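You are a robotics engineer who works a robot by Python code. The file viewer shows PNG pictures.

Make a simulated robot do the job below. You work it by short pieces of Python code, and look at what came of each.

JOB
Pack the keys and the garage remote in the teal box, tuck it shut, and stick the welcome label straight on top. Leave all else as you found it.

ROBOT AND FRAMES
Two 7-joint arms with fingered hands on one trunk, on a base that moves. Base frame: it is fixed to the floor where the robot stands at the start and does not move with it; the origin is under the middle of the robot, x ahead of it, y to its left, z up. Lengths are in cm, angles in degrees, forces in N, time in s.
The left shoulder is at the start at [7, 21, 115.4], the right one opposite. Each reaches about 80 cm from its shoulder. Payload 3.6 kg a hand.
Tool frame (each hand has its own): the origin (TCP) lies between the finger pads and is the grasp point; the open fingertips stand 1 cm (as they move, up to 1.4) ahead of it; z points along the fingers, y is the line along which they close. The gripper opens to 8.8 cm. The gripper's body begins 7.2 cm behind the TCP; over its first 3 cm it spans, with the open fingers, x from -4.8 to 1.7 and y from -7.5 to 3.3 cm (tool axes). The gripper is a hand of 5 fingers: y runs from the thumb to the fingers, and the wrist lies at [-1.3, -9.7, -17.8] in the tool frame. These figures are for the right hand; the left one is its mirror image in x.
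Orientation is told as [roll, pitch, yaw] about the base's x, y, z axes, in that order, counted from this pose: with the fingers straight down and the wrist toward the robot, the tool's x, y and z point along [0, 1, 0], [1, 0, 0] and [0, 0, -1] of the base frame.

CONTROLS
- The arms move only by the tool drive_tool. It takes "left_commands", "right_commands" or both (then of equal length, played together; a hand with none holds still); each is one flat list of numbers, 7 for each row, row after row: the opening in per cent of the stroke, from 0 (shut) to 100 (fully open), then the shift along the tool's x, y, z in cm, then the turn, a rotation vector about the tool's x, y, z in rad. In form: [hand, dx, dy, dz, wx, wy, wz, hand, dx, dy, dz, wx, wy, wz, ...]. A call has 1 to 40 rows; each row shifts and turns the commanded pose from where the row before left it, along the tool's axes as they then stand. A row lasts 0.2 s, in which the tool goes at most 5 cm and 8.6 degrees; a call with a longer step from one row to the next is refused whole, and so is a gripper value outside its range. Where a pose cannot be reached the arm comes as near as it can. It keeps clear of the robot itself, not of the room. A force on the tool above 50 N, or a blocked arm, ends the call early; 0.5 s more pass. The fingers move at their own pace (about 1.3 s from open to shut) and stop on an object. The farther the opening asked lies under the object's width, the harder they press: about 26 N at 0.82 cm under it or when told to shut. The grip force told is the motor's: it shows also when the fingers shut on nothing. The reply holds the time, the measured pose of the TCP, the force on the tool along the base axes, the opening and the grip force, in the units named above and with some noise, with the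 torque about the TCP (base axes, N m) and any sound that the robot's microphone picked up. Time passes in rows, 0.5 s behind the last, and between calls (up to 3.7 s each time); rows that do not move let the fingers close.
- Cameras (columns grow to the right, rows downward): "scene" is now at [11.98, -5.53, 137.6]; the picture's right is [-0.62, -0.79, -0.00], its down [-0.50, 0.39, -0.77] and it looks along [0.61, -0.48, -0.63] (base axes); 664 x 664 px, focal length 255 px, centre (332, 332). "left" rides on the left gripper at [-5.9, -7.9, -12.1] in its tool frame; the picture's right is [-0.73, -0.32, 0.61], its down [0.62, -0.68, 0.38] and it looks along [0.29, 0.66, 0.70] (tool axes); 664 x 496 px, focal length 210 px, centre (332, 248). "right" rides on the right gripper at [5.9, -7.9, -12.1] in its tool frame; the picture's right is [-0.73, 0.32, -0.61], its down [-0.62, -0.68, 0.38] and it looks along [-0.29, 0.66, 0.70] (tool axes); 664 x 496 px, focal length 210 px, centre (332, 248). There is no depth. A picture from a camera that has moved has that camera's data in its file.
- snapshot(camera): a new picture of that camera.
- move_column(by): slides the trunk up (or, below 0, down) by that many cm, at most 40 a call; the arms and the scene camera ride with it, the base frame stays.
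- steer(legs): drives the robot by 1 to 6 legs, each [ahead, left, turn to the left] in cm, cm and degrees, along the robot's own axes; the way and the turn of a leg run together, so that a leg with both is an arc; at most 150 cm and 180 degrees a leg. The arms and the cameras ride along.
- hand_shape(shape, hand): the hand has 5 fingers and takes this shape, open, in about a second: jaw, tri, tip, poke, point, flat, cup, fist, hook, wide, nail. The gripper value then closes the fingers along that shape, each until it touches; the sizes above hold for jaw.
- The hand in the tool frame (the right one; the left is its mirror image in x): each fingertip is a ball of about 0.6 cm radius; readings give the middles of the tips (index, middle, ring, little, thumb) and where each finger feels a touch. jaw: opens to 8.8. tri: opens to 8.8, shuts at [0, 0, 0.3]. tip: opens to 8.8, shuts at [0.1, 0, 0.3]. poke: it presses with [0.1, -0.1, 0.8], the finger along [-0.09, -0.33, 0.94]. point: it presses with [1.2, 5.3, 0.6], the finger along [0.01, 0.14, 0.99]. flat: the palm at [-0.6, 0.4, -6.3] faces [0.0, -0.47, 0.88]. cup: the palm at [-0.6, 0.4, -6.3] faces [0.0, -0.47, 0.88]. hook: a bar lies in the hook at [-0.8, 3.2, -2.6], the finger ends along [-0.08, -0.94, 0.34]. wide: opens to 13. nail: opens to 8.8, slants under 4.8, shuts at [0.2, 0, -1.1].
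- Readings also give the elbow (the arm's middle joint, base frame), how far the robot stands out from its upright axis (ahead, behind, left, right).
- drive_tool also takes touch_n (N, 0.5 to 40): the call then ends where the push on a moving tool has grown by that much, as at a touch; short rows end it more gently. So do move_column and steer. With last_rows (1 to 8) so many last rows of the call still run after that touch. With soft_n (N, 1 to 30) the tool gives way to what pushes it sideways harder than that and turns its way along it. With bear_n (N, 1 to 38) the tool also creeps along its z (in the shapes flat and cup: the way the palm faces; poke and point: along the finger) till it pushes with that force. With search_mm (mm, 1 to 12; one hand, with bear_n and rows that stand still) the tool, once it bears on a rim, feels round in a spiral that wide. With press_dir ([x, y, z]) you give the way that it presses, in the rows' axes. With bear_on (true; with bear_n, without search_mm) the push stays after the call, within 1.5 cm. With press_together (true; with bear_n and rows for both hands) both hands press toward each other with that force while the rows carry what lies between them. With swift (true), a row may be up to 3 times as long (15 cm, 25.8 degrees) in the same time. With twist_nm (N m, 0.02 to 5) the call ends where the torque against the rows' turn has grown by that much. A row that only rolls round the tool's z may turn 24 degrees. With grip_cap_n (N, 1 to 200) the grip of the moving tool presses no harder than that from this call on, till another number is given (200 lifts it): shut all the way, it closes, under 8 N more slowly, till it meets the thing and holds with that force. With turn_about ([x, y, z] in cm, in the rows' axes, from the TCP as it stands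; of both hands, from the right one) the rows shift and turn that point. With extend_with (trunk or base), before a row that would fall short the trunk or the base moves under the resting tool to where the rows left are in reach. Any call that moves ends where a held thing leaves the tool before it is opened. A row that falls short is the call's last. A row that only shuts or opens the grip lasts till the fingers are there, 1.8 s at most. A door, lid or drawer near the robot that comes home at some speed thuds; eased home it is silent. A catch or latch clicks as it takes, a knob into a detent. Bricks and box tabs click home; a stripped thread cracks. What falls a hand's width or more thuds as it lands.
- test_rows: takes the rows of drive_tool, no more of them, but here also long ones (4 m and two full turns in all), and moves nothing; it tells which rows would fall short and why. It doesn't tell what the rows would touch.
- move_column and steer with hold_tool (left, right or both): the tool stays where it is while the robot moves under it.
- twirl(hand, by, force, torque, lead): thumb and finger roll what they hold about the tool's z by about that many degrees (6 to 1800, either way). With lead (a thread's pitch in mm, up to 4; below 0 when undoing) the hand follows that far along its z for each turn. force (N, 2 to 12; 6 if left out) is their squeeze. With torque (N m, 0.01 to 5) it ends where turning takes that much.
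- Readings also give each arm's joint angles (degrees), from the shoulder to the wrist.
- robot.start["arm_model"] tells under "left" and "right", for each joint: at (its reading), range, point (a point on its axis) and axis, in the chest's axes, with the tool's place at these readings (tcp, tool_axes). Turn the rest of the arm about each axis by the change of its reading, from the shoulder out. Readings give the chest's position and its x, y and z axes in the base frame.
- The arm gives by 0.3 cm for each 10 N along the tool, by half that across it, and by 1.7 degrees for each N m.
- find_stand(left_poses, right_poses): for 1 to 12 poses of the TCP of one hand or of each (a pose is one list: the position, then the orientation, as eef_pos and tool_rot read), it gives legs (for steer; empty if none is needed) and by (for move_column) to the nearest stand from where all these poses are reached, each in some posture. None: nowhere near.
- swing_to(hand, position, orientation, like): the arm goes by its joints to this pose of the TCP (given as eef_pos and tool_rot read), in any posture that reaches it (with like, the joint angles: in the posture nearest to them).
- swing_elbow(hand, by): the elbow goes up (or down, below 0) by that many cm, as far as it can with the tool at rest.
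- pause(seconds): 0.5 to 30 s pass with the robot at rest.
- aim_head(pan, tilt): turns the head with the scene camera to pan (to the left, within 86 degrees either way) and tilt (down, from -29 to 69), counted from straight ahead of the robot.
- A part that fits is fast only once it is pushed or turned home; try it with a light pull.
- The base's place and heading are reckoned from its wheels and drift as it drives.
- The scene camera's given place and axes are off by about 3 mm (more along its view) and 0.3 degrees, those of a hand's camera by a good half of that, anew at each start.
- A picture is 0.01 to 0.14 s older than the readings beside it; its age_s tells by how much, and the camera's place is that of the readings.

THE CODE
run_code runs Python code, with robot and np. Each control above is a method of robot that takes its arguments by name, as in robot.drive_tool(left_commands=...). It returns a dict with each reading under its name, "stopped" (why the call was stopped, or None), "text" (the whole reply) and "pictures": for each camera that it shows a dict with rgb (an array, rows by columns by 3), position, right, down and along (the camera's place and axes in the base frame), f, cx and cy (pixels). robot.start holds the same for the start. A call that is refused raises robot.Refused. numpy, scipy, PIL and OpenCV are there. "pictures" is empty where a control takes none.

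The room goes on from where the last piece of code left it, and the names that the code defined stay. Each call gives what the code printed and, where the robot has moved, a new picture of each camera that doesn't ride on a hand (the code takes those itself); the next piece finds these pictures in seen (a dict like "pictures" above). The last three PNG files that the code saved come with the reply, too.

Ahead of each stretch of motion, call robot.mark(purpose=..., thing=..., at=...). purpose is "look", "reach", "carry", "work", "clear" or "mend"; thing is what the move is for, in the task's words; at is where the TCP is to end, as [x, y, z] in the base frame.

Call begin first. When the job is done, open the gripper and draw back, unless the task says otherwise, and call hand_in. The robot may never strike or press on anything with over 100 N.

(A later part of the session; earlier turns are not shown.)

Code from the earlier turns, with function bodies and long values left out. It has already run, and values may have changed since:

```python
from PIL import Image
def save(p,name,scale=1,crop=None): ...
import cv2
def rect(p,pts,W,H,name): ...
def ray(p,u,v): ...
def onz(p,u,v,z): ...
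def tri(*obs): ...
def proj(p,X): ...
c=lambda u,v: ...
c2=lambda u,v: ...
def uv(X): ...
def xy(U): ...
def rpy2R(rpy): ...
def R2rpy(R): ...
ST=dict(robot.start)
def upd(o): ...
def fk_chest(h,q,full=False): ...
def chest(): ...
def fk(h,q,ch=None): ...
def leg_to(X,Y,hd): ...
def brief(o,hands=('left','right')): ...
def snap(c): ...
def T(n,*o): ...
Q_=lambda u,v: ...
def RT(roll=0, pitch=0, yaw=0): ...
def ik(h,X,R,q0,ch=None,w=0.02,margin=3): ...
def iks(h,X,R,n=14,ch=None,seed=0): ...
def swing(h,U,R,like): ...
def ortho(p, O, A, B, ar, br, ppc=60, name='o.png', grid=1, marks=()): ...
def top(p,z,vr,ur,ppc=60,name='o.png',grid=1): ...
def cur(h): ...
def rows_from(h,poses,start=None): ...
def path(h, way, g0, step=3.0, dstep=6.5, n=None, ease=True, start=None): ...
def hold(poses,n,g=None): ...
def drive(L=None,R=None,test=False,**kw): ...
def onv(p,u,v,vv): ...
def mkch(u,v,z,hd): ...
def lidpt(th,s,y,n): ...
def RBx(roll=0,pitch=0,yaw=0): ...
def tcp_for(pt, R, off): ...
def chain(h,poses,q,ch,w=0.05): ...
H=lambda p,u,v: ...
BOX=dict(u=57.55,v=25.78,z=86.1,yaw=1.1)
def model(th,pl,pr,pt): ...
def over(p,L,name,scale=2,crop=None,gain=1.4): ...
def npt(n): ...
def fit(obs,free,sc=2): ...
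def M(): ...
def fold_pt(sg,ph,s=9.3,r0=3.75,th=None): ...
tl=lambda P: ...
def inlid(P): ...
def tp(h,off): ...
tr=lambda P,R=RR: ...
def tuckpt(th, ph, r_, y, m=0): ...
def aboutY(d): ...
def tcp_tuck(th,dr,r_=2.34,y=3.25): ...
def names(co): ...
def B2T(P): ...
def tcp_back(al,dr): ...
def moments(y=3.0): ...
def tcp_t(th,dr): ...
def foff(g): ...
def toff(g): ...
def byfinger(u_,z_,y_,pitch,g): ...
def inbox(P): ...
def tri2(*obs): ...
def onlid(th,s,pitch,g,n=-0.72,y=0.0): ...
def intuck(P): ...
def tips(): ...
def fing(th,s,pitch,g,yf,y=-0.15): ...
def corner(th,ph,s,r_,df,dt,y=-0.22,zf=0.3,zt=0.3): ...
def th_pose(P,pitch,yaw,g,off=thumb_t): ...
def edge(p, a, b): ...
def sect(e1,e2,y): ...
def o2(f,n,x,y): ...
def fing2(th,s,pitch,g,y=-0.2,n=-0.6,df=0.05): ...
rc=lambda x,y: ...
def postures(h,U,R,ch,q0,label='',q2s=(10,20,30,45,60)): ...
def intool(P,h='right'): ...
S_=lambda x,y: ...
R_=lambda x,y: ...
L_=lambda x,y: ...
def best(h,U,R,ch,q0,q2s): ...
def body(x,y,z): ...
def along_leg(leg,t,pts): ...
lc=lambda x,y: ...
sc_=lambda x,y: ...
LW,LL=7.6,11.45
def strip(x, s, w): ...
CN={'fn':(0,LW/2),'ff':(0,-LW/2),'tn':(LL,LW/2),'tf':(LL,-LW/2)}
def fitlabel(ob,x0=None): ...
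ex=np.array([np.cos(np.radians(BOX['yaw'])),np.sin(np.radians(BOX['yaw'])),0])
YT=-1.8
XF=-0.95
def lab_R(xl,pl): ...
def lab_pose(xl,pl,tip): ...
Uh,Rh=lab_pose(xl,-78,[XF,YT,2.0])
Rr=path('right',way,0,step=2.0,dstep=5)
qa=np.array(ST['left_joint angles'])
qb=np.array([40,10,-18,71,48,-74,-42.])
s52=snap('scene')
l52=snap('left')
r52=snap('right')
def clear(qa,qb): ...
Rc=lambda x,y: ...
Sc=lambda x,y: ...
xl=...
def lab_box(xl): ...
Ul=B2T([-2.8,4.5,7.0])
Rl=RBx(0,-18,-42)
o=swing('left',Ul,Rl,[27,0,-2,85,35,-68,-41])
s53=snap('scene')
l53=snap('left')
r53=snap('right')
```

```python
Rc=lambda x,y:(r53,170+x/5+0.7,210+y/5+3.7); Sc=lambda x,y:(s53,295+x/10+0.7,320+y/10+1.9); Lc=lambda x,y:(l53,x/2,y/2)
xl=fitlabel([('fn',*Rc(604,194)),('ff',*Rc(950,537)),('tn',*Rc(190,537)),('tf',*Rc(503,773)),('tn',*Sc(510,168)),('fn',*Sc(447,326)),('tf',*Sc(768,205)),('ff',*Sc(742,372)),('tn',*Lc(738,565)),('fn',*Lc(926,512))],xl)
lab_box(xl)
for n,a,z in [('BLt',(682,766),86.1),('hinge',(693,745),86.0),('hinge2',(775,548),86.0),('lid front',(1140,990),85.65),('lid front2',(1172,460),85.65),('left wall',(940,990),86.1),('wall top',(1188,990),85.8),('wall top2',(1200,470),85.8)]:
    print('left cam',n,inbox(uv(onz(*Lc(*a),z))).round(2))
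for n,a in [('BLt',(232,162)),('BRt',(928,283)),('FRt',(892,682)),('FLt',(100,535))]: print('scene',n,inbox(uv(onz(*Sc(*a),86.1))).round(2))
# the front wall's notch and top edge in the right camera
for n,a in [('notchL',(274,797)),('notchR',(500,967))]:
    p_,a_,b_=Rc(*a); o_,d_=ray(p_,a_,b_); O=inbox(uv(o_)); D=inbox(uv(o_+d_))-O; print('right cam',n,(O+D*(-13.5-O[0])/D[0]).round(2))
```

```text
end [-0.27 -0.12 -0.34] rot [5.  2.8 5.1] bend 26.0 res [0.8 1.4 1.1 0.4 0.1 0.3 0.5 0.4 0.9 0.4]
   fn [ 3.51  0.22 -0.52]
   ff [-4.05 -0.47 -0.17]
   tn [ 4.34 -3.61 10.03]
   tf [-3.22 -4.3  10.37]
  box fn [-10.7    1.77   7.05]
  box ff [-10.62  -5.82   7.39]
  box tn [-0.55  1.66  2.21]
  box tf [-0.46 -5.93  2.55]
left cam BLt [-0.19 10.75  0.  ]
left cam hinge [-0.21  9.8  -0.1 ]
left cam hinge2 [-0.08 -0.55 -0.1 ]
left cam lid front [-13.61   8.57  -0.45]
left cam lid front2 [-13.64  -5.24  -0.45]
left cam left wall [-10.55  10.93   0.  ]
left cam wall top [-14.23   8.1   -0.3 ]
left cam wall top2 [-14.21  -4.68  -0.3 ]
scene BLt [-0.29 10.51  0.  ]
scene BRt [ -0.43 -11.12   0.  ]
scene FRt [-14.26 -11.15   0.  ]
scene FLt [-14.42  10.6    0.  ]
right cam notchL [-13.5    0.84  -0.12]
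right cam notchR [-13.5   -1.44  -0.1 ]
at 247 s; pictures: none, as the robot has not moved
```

```python
BOX['u']-=0.22; BOX['v']-=0.27
U1,R1=lab_pose(xl,-78,[XF,YT,0.0])
R2=lab_R(xl,-70); U2=tcp_for(B2T([XF-9.95,YT,3.3]),R2,strip(xl,0.65,0))
print(inbox(U1),inbox(U2))
for nm,o_ in [('wrist',[-1.3,-9.7,-17.8]),('motor',[0,-10.4,-12.7]),('cam',[5.9,-7.9,-12.1])]: print(nm,U1+uv(R1@np.array(o_)),U2+uv(R2@np.array(o_)))
Rr=path('right',[(U1+[0,0,0.8],R1,0),(U1,R1,0),(U2,R2,0)],0,step=0.5,dstep=2.5)
Lp=path('left',[(B2T([-2.4,2.8,5.2]),RBx(0,-10,-46),0)],60,n=len(Rr))
t_=drive(L=Lp,R=Rr,test=True); print(len(Rr),t_['text'])
if 'every row' in t_['text']:
    robot.mark(purpose='carry',thing='welcome label',at=xy(U2).tolist())
    o=drive(L=Lp,R=Rr); brief(o)
    s54=snap('scene'); l54=snap('left'); r54=snap('right')
    tg=[[B2T([x_,y_,-0.1+0.025*x_]) for x_,y_ in [(XF,YT+3.8),(XF,YT-3.8),(XF-LL,YT-3.8),(XF-LL,YT+3.8),(XF,YT+3.8)]]]
    over(l54,tg,'a.png',gain=1.5); over(r54,tg,'b.png',scale=5,crop=(170,210,420,430)); over(s54,tg,'c.png',scale=10,crop=(295,320,415,420))
```

```text
[-10.59  -1.53   5.19] [-11.14  -1.53   3.53]
wrist [30.98 22.16 83.96] [29.61 22.   85.  ]
motor [35.84 23.74 82.53] [34.23 23.55 82.89]
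cam [36.23 29.9  84.36] [34.85 29.74 84.55]
10 every row is in reach
left fingertips at the last pose, as now bent (base frame): [[53.9, 38.0, 91.5], [54.6, 39.3, 91.6], [55.2, 40.5, 91.8], [55.9, 41.6, 92.9], [48.6, 41.7, 90.6]]
right fingertips at the last pose, as now bent (base frame): [[44.4, 34.1, 89.7], [44.8, 32.7, 90.1], [39.5, 30.0, 90.9], [39.4, 28.9, 91.0], [44.3, 33.3, 89.1]]
stopped: None | clock 249.8 | base [-5.43, 13.82, 16.9] chest [-4.82, 13.81, 125.04]
left uv [57.35 31.1  91.35] rot [0.2, -10.1, -29.9] F [0.1, -0.2, 0.1] T [-0.01, -0.01, -0.01] gap 0.01 gf 9.2 q [33.9, 12.3, -20.5, 78.4, 45.2, -65.3, -31.0] elb [ 19.55  43.94 101.58]
right uv [49.21 25.6  89.56] rot [-22.3, -74.2, 36.7] F [0.2, 0.7, -0.7] T [0.0, -0.02, -0.02] gap 0.02 gf 6.2 q [14.6, -0.7, -57.5, 65.3, 67.3, 64.0, -64.6] elb [15.6  -1.49 95.9 ]
  >> right_touch: [[0.87, 0.14, 0.25], [-0.75, 0.06, 0.2], -, -, [0.0, 0.04, 0.32]]
  >> left joints allow a turn about the tool's z of: [60.0, -80.0]
  >> right joints allow a turn about the tool's z of: [10.0, -50.0]
at 250 s; pictures: scene, a.png, b.png, c.png
```

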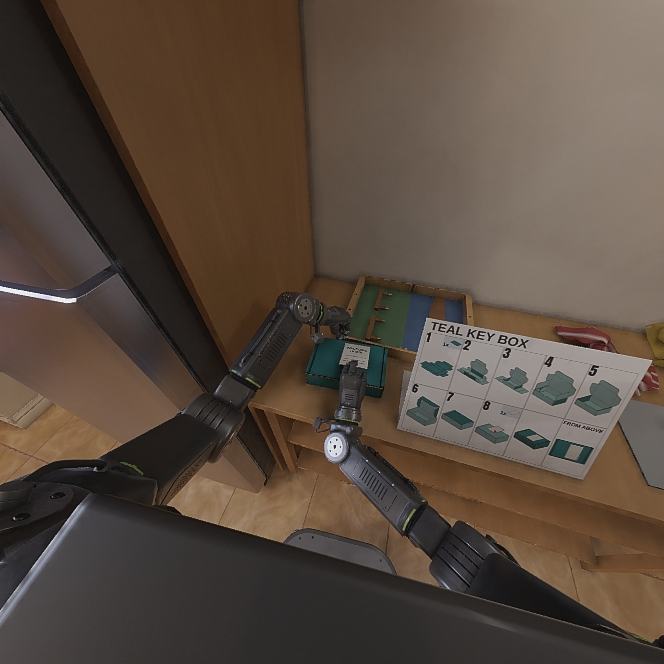

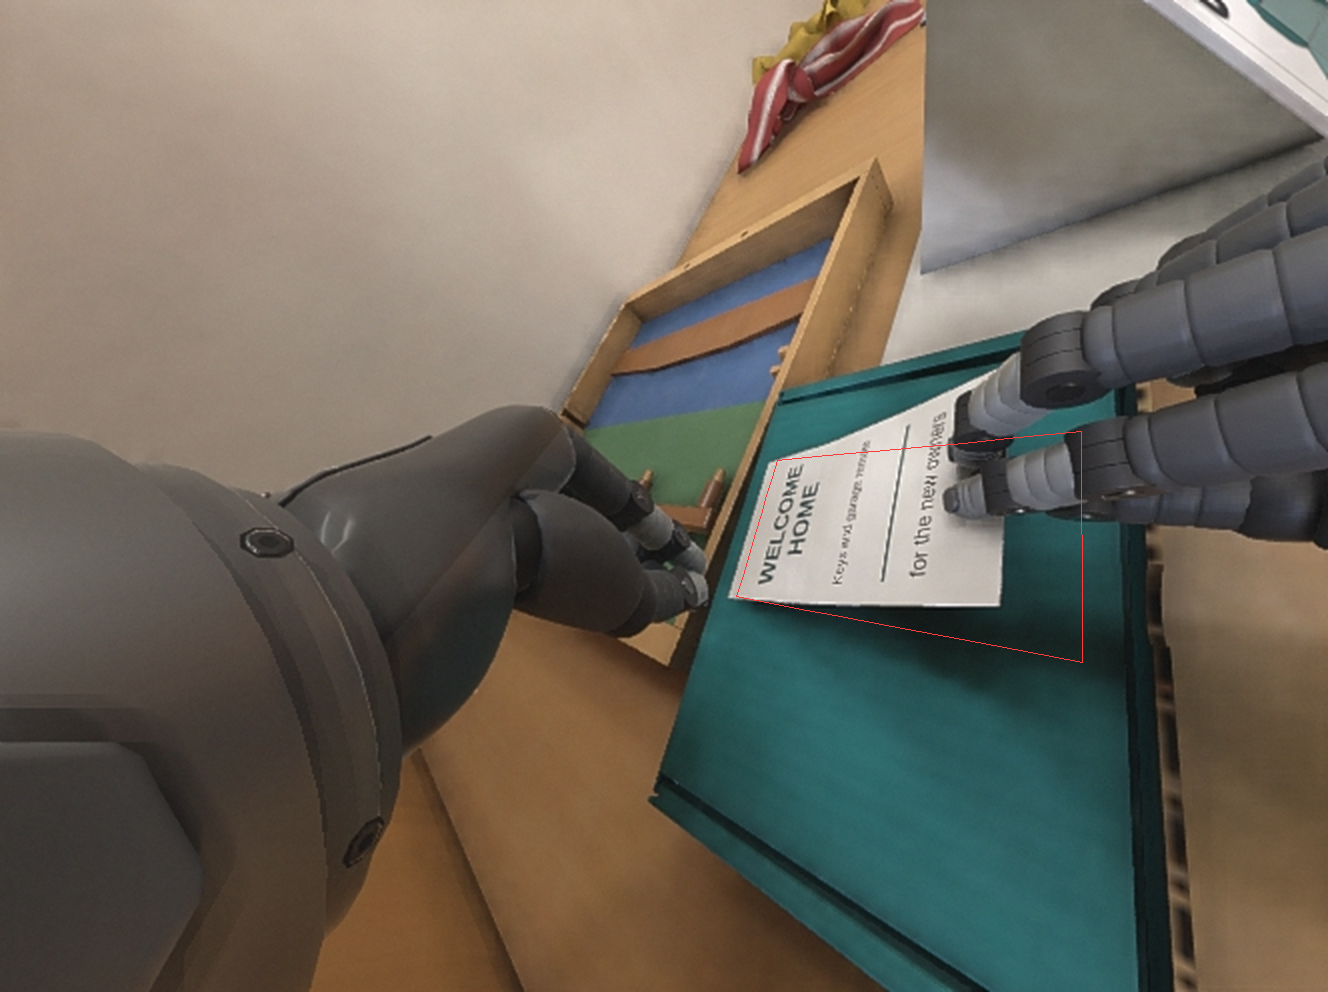

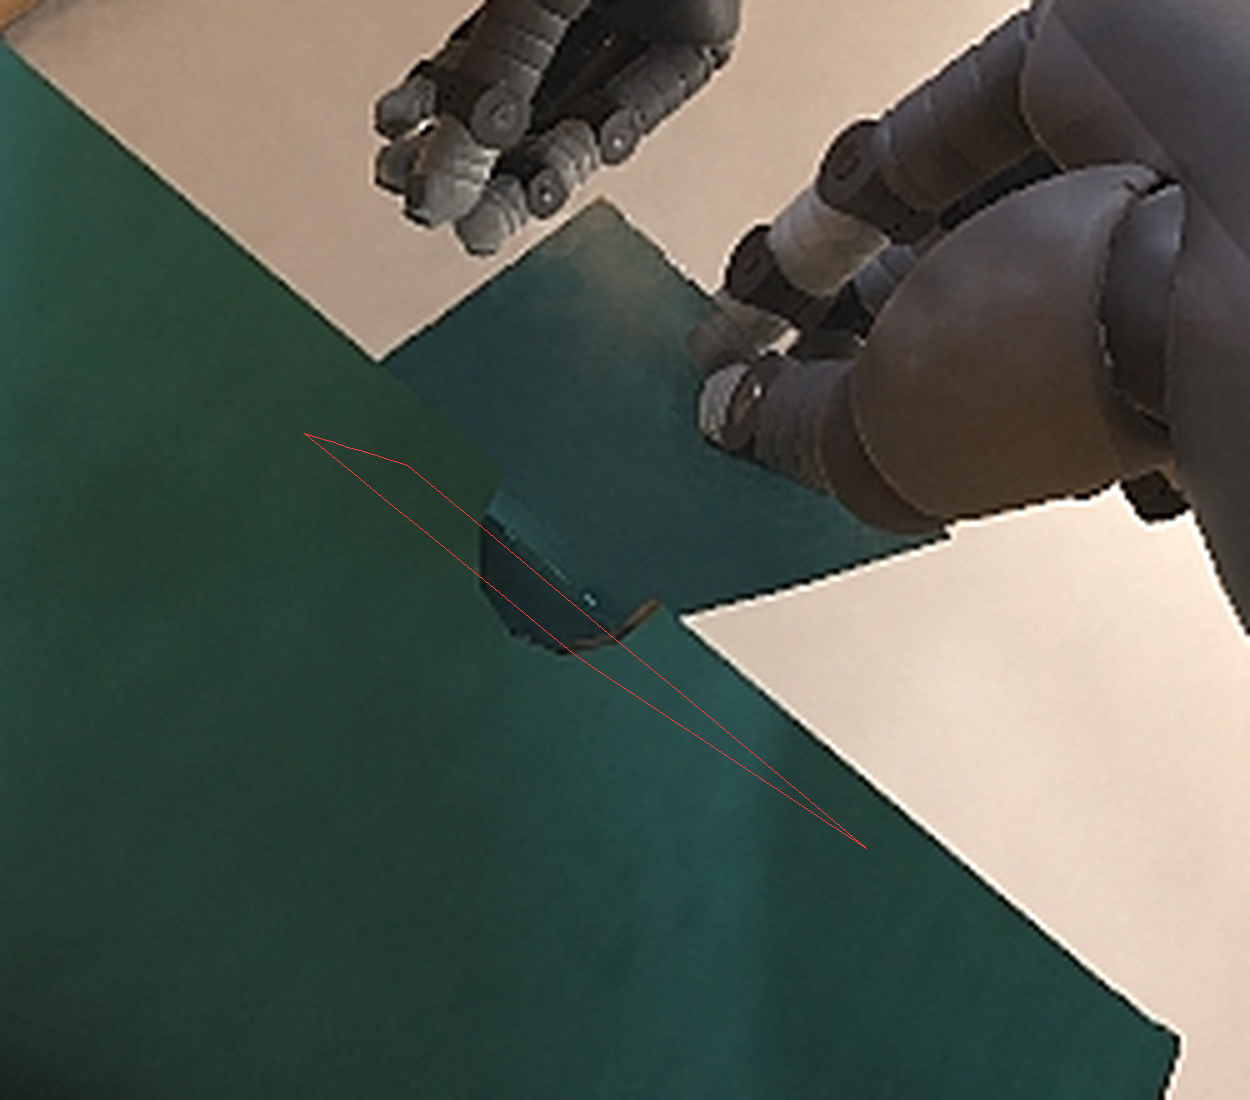

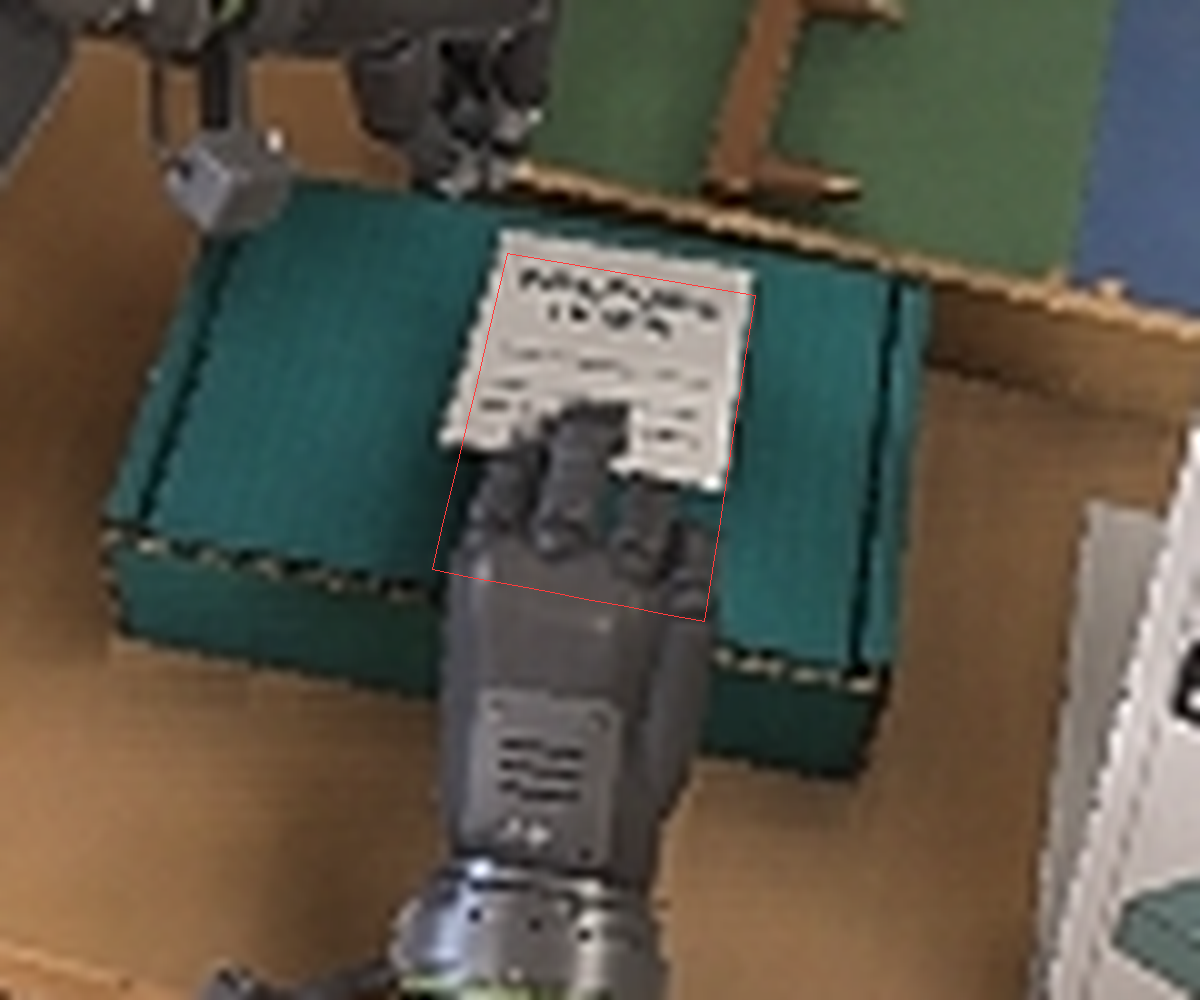

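```python
def topview(p,z,name,ppc=50,xr=(1.5,-15),yr=(12,-12),gain=1.6,slope=0.0):
    xs=np.arange(xr[0],xr[1],-1/ppc); ys=np.arange(yr[0],yr[1],-1/ppc); Xg,Yg=np.meshgrid(xs,ys,indexing='ij')
    O=xy(B2T([0,0,0])); A=[xy(B2T(e))-O for e in np.eye(3)]
    P=O+Xg[...,None]*A[0]+Yg[...,None]*A[1]+(z+slope*Xg)[...,None]*A[2]-np.array(p['position'])
    d=P@np.array(p['along']); mu=p['cx']+p['f']*(P@np.array(p['right']))/d-0.5; mv=p['cy']+p['f']*(P@np.array(p['down']))/d-0.5
    im=cv2.remap(np.asarray(p['rgb']).astype(np.uint8),mu.astype(np.float32),mv.astype(np.float32),cv2.INTER_CUBIC)
    raw=im.copy(); im=Image.fromarray(np.clip(im*gain,0,255).astype(np.uint8)); im.save(name); return raw,xs,ys
import cv2
raw,xs,ys=topview(l54,-0.1,'a.png')
g=raw.astype(float)
def edge_x(y,x0,x1,ch):
    j=np.argmin(abs(ys-y)); i0,i1=np.argmin(abs(xs-x0)),np.argmin(abs(xs-x1)); pr=ch[i0:i1,j-10:j+10].mean(1); d=np.abs(np.gradient(cv2.GaussianBlur(pr[:,None],(1,9),2)[:,0])); return xs[i0+d.argmax()]
print('label far edge',[round(edge_x(y,-0.2,-1.4,g[...,0]),2) for y in (1.5,0,-1.5,-3,-4.8)])
print('hinge',[round(edge_x(y,1.0,-0.25,g[...,1]-g[...,0]),2) for y in (9,6,3,0,-3,-6,-9)])
```

```text
label far edge [np.float64(-0.5), np.float64(-0.5), np.float64(-0.48), np.float64(-0.46), np.float64(-0.44)]
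hinge [np.float64(0.24), np.float64(0.28), np.float64(0.3), np.float64(0.28), np.float64(0.32), np.float64(0.38), np.float64(0.36)]
at 250 s; pictures: a.png
```

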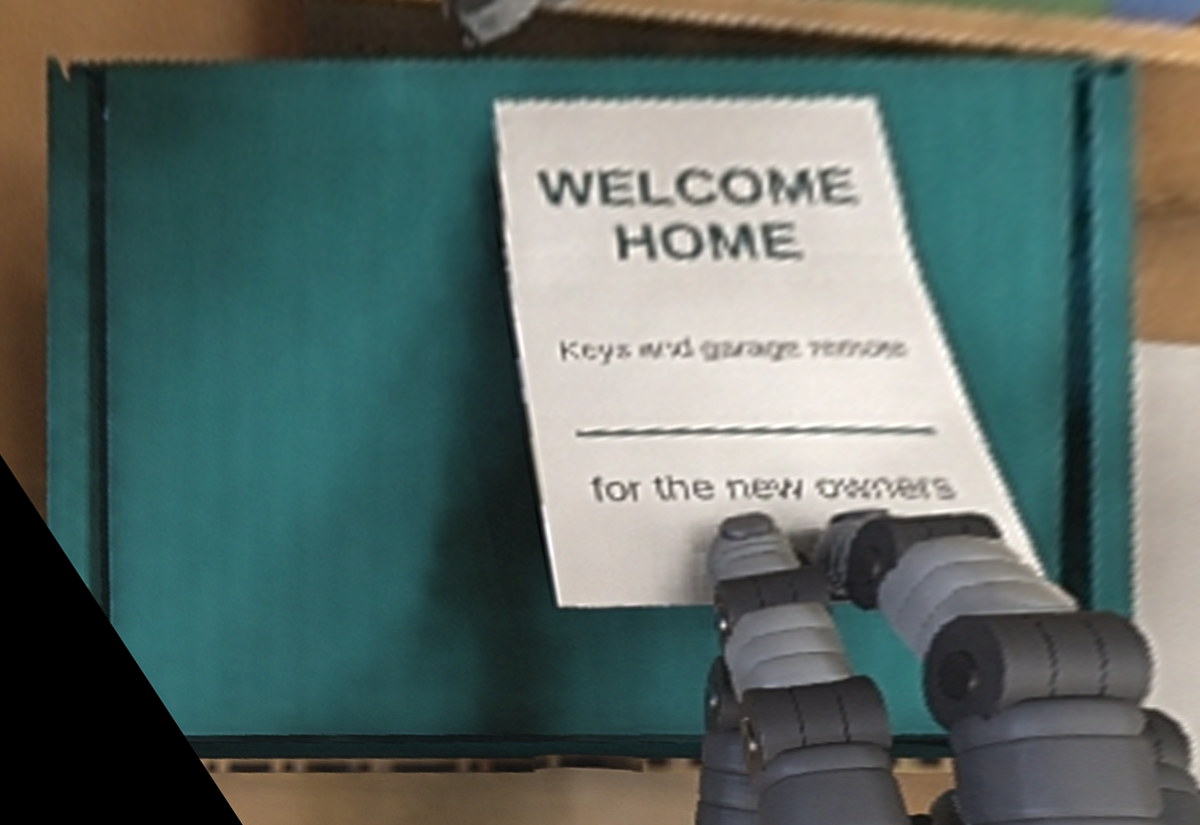

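```python
Rp=RBx(0,-2,-48)
Lp=path('left',[(B2T([-1.9,-0.6,2.9]),RBx(0,-4,-48),0),(B2T([-1.8,-1.75,1.5]),Rp,0),(B2T([-1.8,-1.75,0.85]),Rp,0)],0,step=0.9)
t_=drive(L=Lp,test=True); print(len(Lp),t_['text'])
if 'every row' in t_['text']:
    robot.mark(purpose='work',thing='welcome label: press its far end down',at=xy(Lp[-1][0]).tolist())
    o=drive(L=Lp,touch_n=4); brief(o,['left'])
    Ua,Ra=cur('left'); dn=(Ra.T@np.array([0,0,-1.])).tolist()
    o=drive(L=[(Ua,Ra,0)]*6,bear_n=6,press_dir=dn,bear_on=True); brief(o); print(inbox(cur('left')[0]),o['left_fingertips'])
    s55=snap('scene'); l55=snap('left'); r55=snap('right')
    save(l55,'a.png',2); topview(l55,-0.1,'b.png'); save(r55,'c.png',5,crop=(170,210,420,430))
```

```text
10 every row is in reach
left fingertips at the last pose, as now bent (base frame): [[53.1, 35.2, 86.6], [53.8, 36.5, 86.6], [54.5, 37.6, 86.9], [55.3, 38.6, 87.9], [52.5, 36.1, 86.6]]
stopped: None | clock 253.0 | base [-5.43, 13.82, 16.9] chest [-4.95, 13.72, 124.88]
left uv [58.08 26.59 87.16] rot [-0.2, -2.1, -31.8] F [0.2, -0.8, 1.1] T [0.02, 0.02, 0.02] gap 0.01 gf 25.9 q [41.5, 9.1, -34.0, 64.9, 44.5, -61.3, -26.1] elb [ 22.79  42.27 103.49]
  >> right_touch: [[0.72, 0.16, 0.39], [-0.76, -0.04, 0.13], -, -, [-0.08, -0.02, 0.28]]
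  >> left joints allow a turn about the tool's z of: [40.0, -80.0]
stopped: None | clock 254.4 | base [-5.43, 13.82, 16.9] chest [-5.0, 13.69, 124.88]
left uv [58.24 26.54 87.09] rot [-0.1, -2.2, -31.8] F [0.1, 0.1, 6.1] T [-0.02, 0.0, 0.0] gap 0.01 gf 25.7 q [41.5, 9.0, -34.0, 64.5, 44.5, -61.0, -26.3] elb [ 23.    42.15 103.53]
right uv [49.22 25.57 89.57] rot [-22.3, -74.2, 36.7] F [1.4, -0.2, -0.2] T [-0.01, 0.03, 0.01] gap 0.02 gf 5.5 q [14.6, -0.6, -57.4, 65.6, 67.3, 63.8, -64.8] elb [15.77 -1.8  95.84]
  >> left_mean force: [-0.19, -0.72, 4.68]
  >> left_still pressing with: 6
  >> right_mean force: [0.9, -0.04, -1.0]
  >> right_touch: [[0.68, 0.15, 0.42], [-0.82, 0.01, 0.15], -, -, [0.03, 0.0, 0.32]]
  >> left joints allow a turn about the tool's z of: [40.0, -80.0]
[-1.91 -1.77  0.99] [[-0.52, -0.07, 0.25], [1.02, 0.04, 0.18], [2.27, 0.14, 0.04], [3.65, 0.39, -0.99], [0.05, 0.59, -0.26]]
at 254 s; pictures: scene, a.png, b.png, c.png
```

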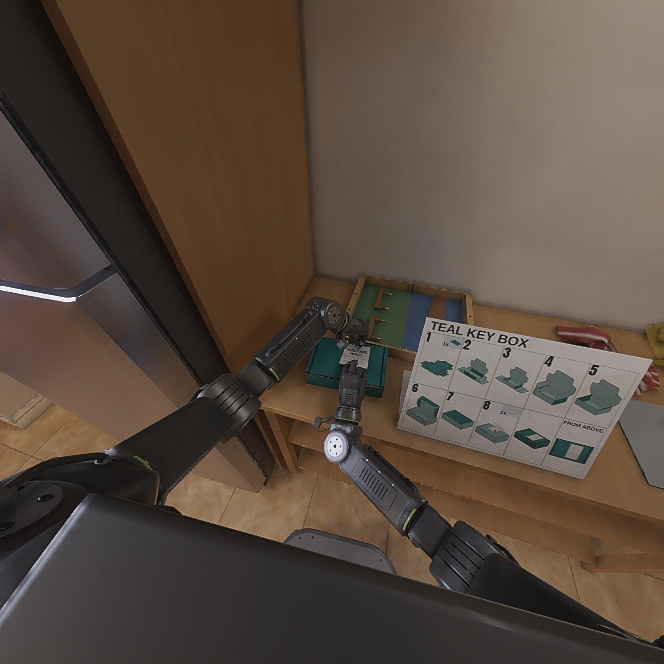

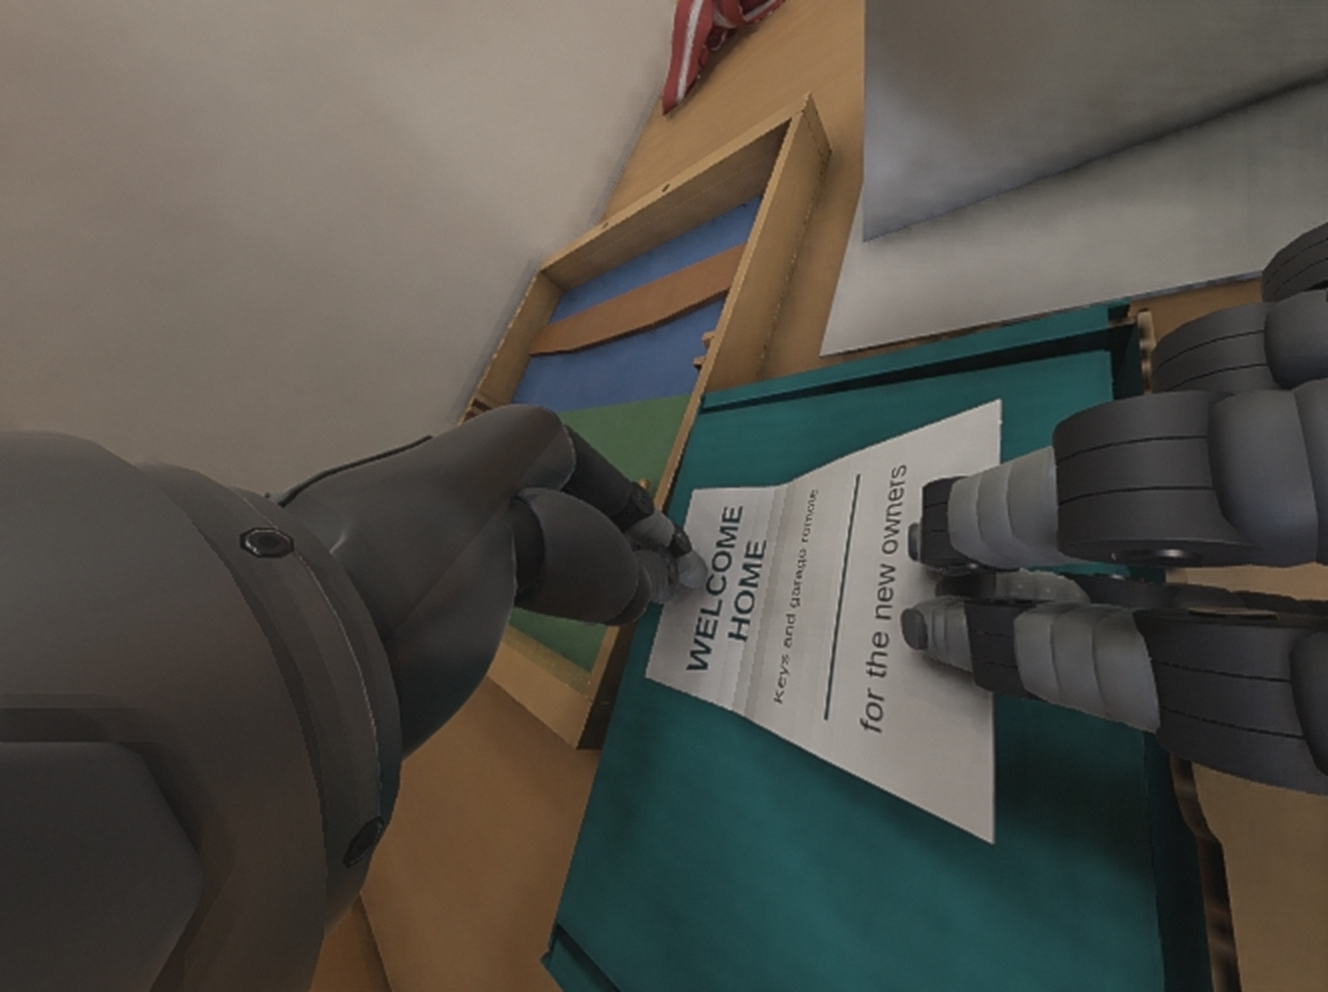

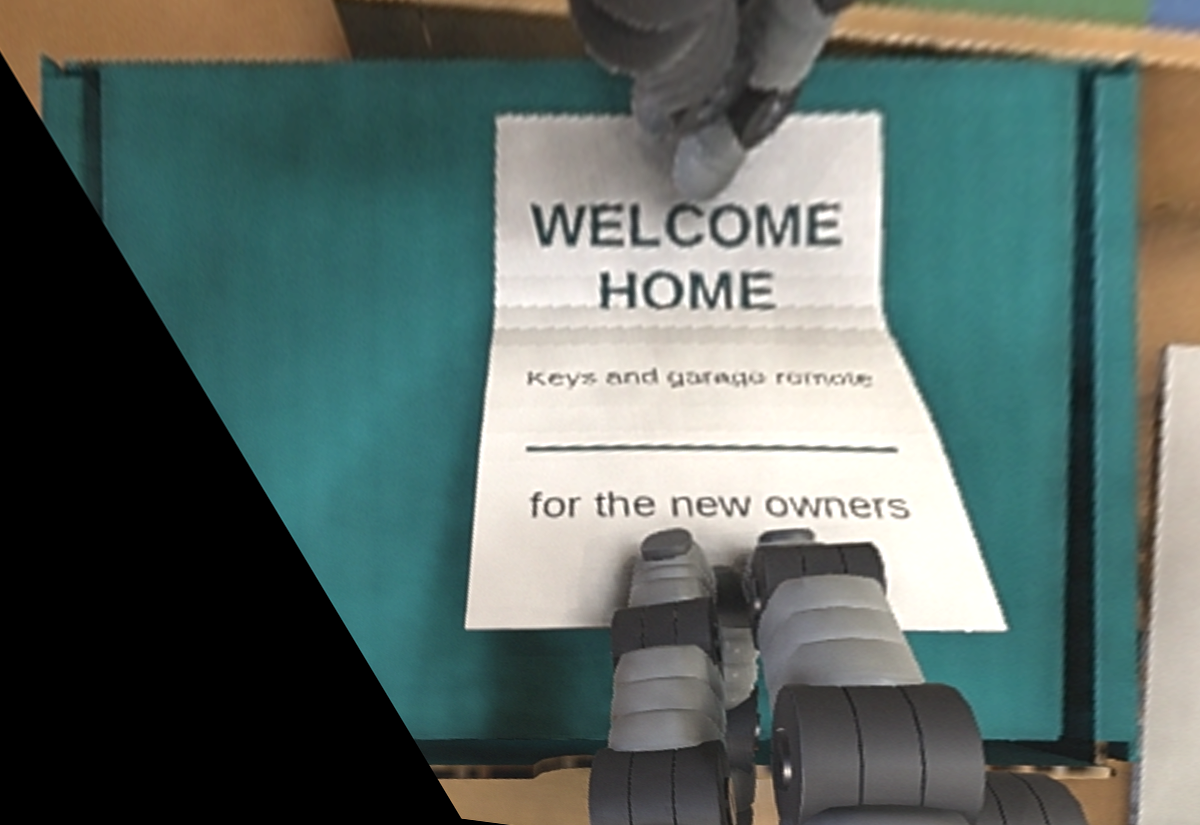

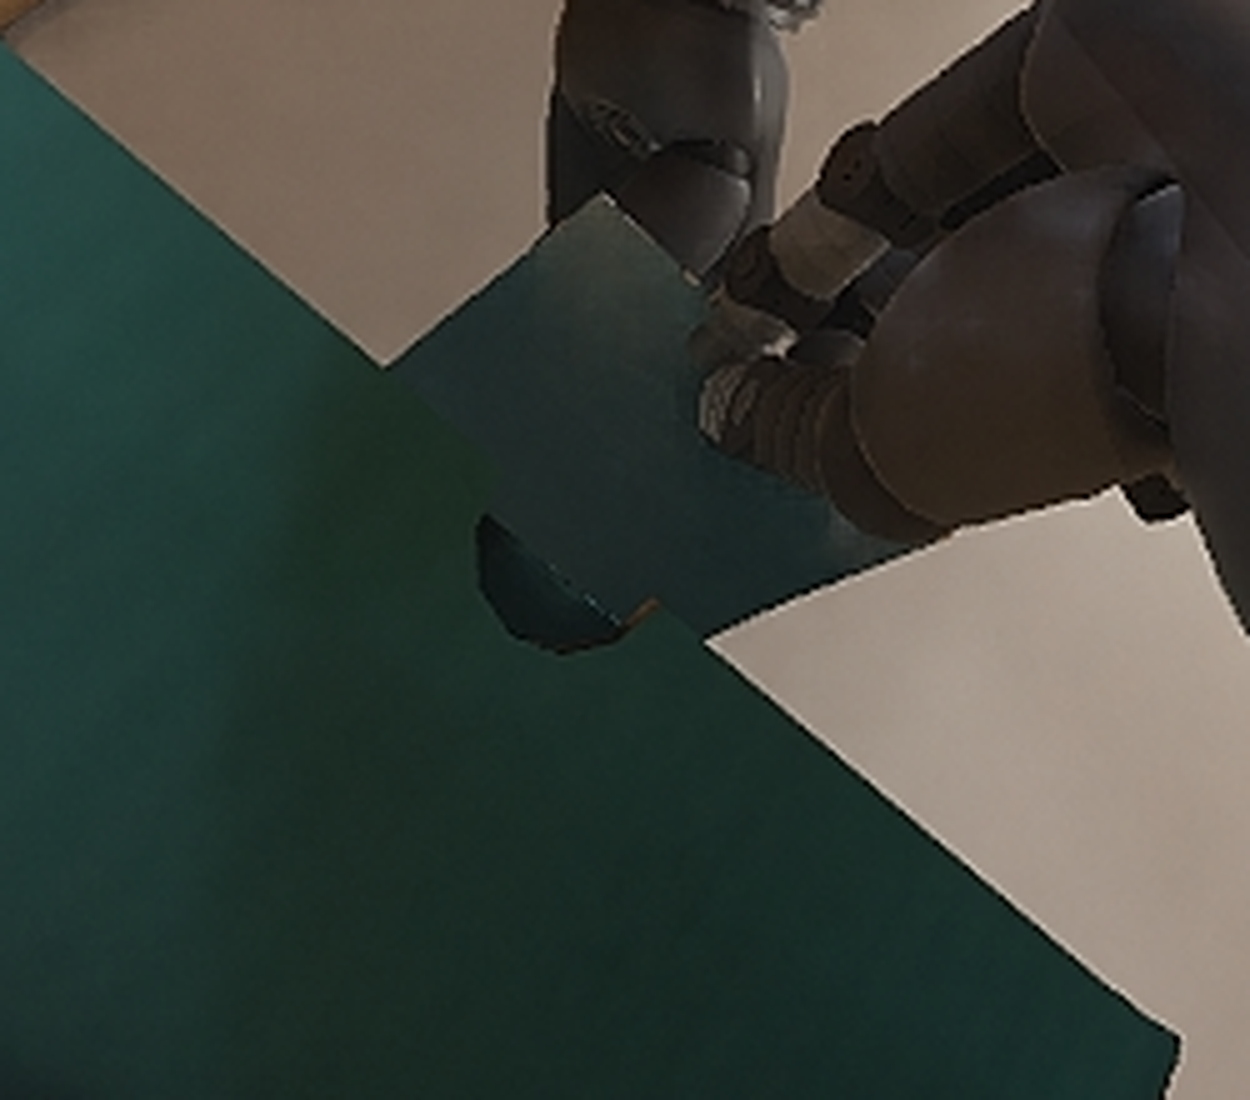

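```python
Ua,Ra=cur('right')
Rr=[(Ua+[0,0,0.1],Ra,10),(Ua-0.1*ex+[0,0,0.4],Ra,20),(Ua-0.5*ex+[0,0,0.7],Ra,26),(Ua-1.4*ex+[0,0,0.9],Ra,28)]
Rr+=path('right',[(Ua-5*ex+[0,-1.0,1.3],Ra,30),(np.array([38.0,16,93.5]),RT(0,-62,14),45)],28,step=1.8,start=Rr[-1][:2],ease=False)
t_=drive(R=Rr,test=True); print(len(Rr),t_['text'])
if 'every row' in t_['text']:
    robot.mark(purpose='clear',thing='welcome label',at=xy(Rr[-1][0]).tolist())
    o=drive(R=Rr); brief(o)
    s56=snap('scene'); l56=snap('left'); r56=snap('right')
    save(l56,'a.png',2); topview(l56,-0.1,'b.png'); save(r56,'c.png',2)
```

```text
12 every row is in reach
right fingertips at the last pose, as now bent (base frame): [[34.8, 22.8, 93.7], [35.5, 21.5, 93.9], [30.9, 18.1, 95.9], [31.0, 17.0, 96.0], [34.7, 22.0, 93.1]]
stopped: None | clock 257.4 | base [-5.43, 13.82, 16.9] chest [-4.94, 13.68, 125.1]
left uv [58.38 26.47 87.01] rot [0.0, -2.3, -31.8] F [0.4, 0.1, 6.8] T [0.03, 0.0, -0.01] gap 0.01 gf 25.8 q [41.5, 8.9, -34.0, 63.9, 44.6, -60.5, -26.8] elb [ 22.79  41.75 103.79]
right uv [37.72 15.91 93.74] rot [-0.2, -61.4, 23.6] F [-0.4, 0.8, -0.4] T [0.0, 0.01, -0.01] gap 4.0 gf 0.1 q [-8.5, 24.4, -54.1, 115.8, 86.6, 51.3, -84.3] elb [  5.92 -16.49  96.55]
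  >> left_still pressing with: 6
  >> left_touch: [-, [0.62, 0.22, 0.3], -, -, -]
  >> right_touch: [-, -, -, -, [-0.01, -2.12, 0.34]]
  >> right joints allow a turn about the tool's z of: [80.0, -100.0]
at 257 s; pictures: scene, a.png, b.png, c.png
```

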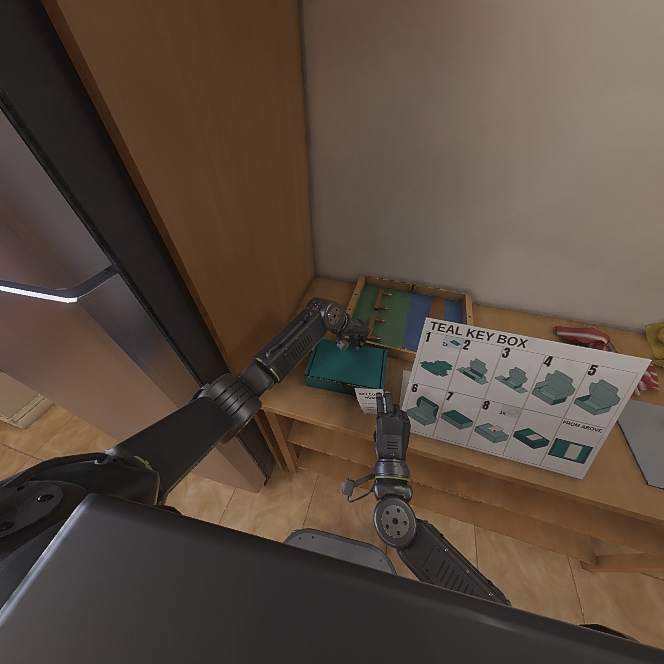

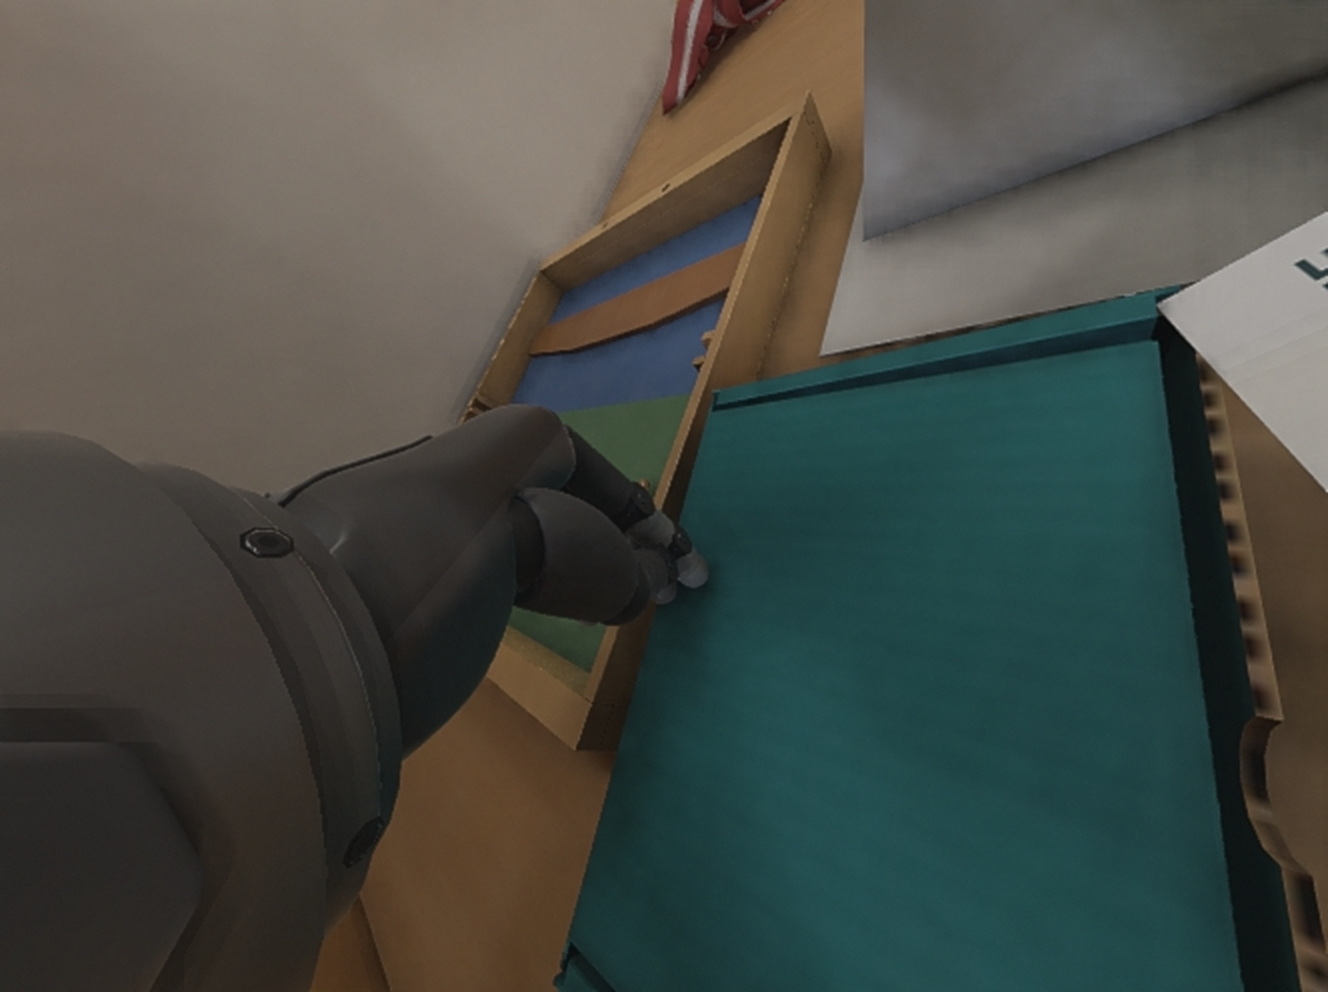

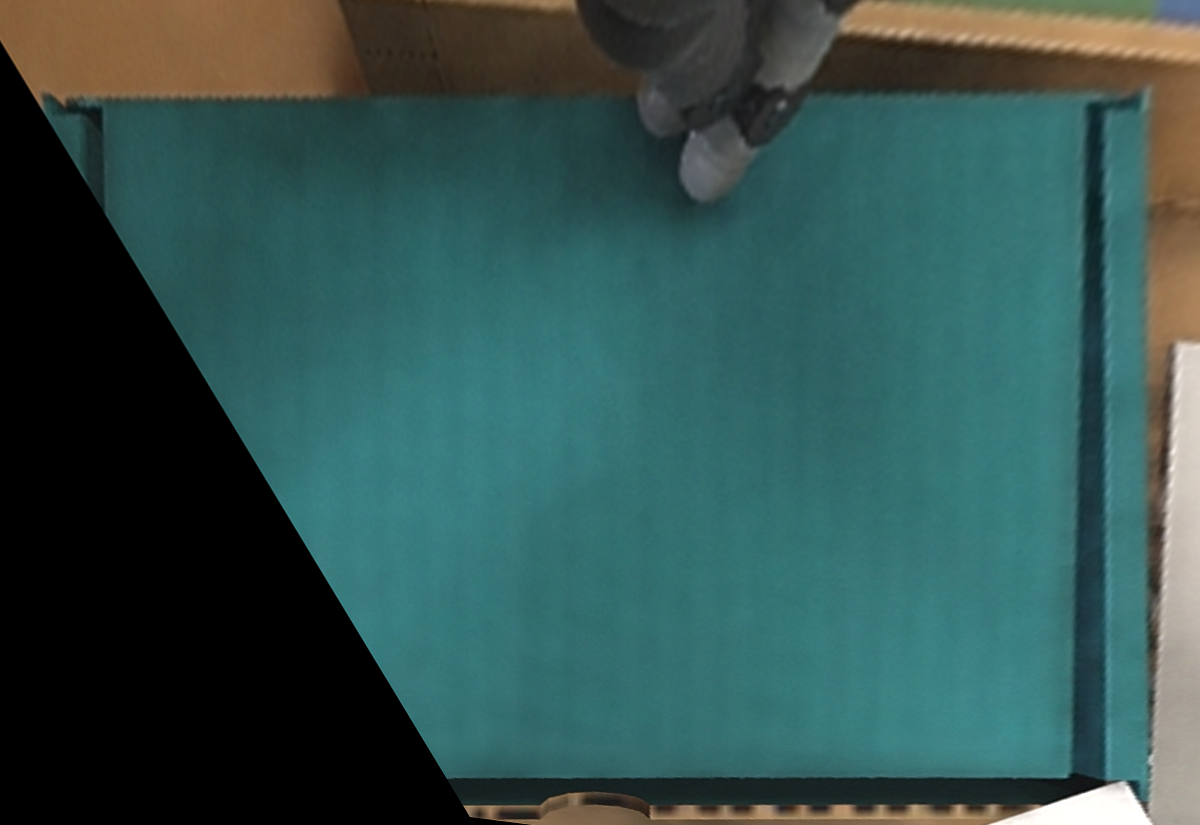

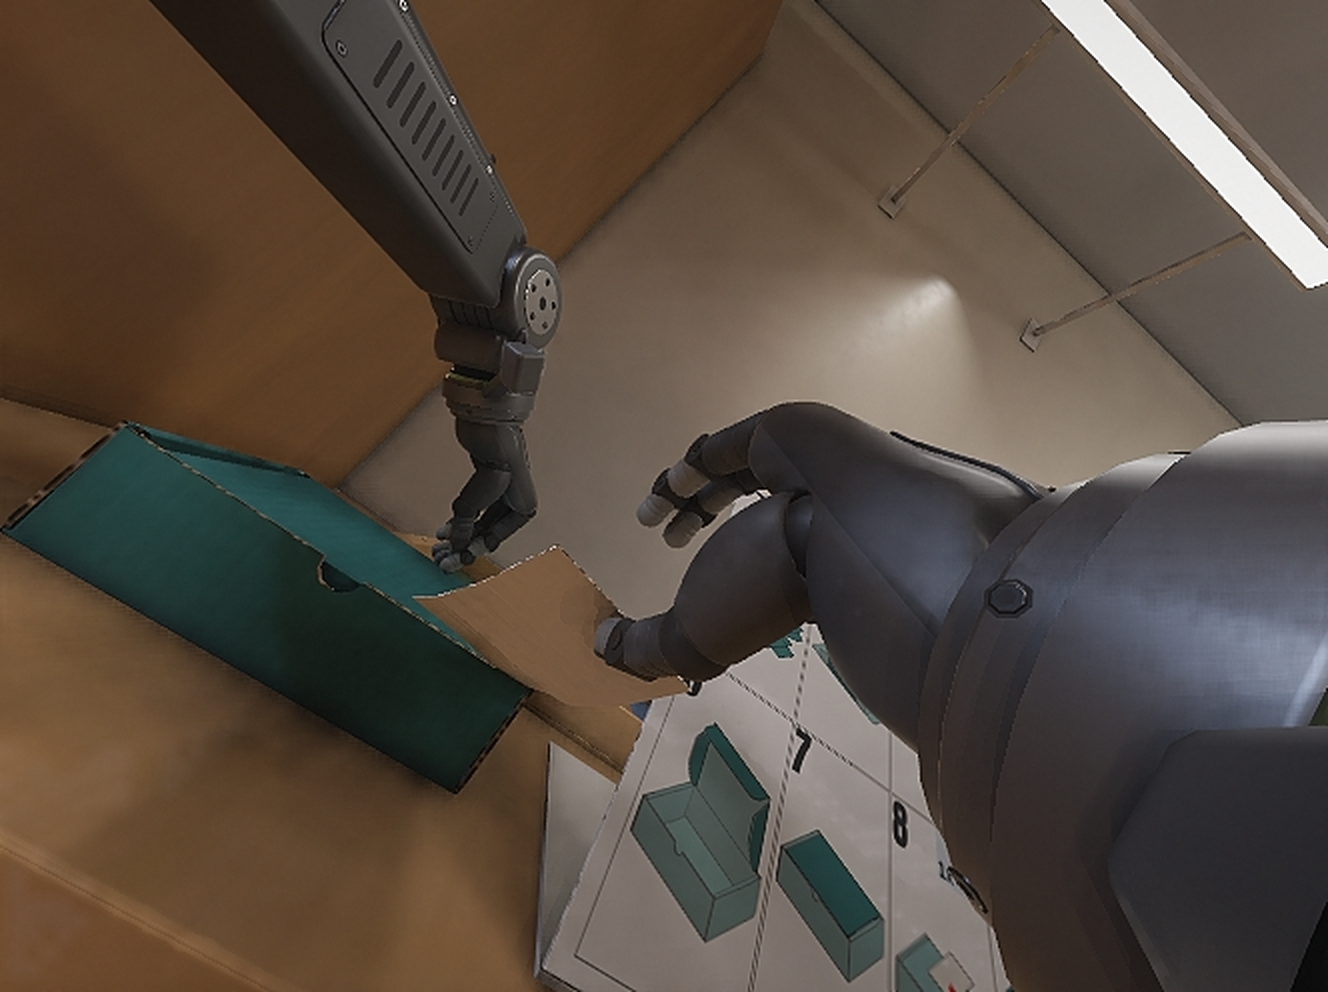

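```python
print(BOX, xl, CN, LL, LW)
s57=snap('scene'); l57=snap('left'); r57=snap('right')
save(s57,'s57.png',2); save(l57,'l57.png',2); save(r57,'r57.png',2)
```

```text
{'u': 59.92428687496838, 'v': 28.519363812995408, 'z': 86.1, 'yaw': 6.774756448259658, 'tilt': 0} [-0.27 -0.12 -0.34  0.09  0.05  0.09  0.45] {'fn': (0, 3.8), 'ff': (0, -3.8), 'tn': (11.45, 3.8), 'tf': (11.45, -3.8)} 11.45 7.6
at 257 s; pictures: s57.png, l57.png, r57.png
```

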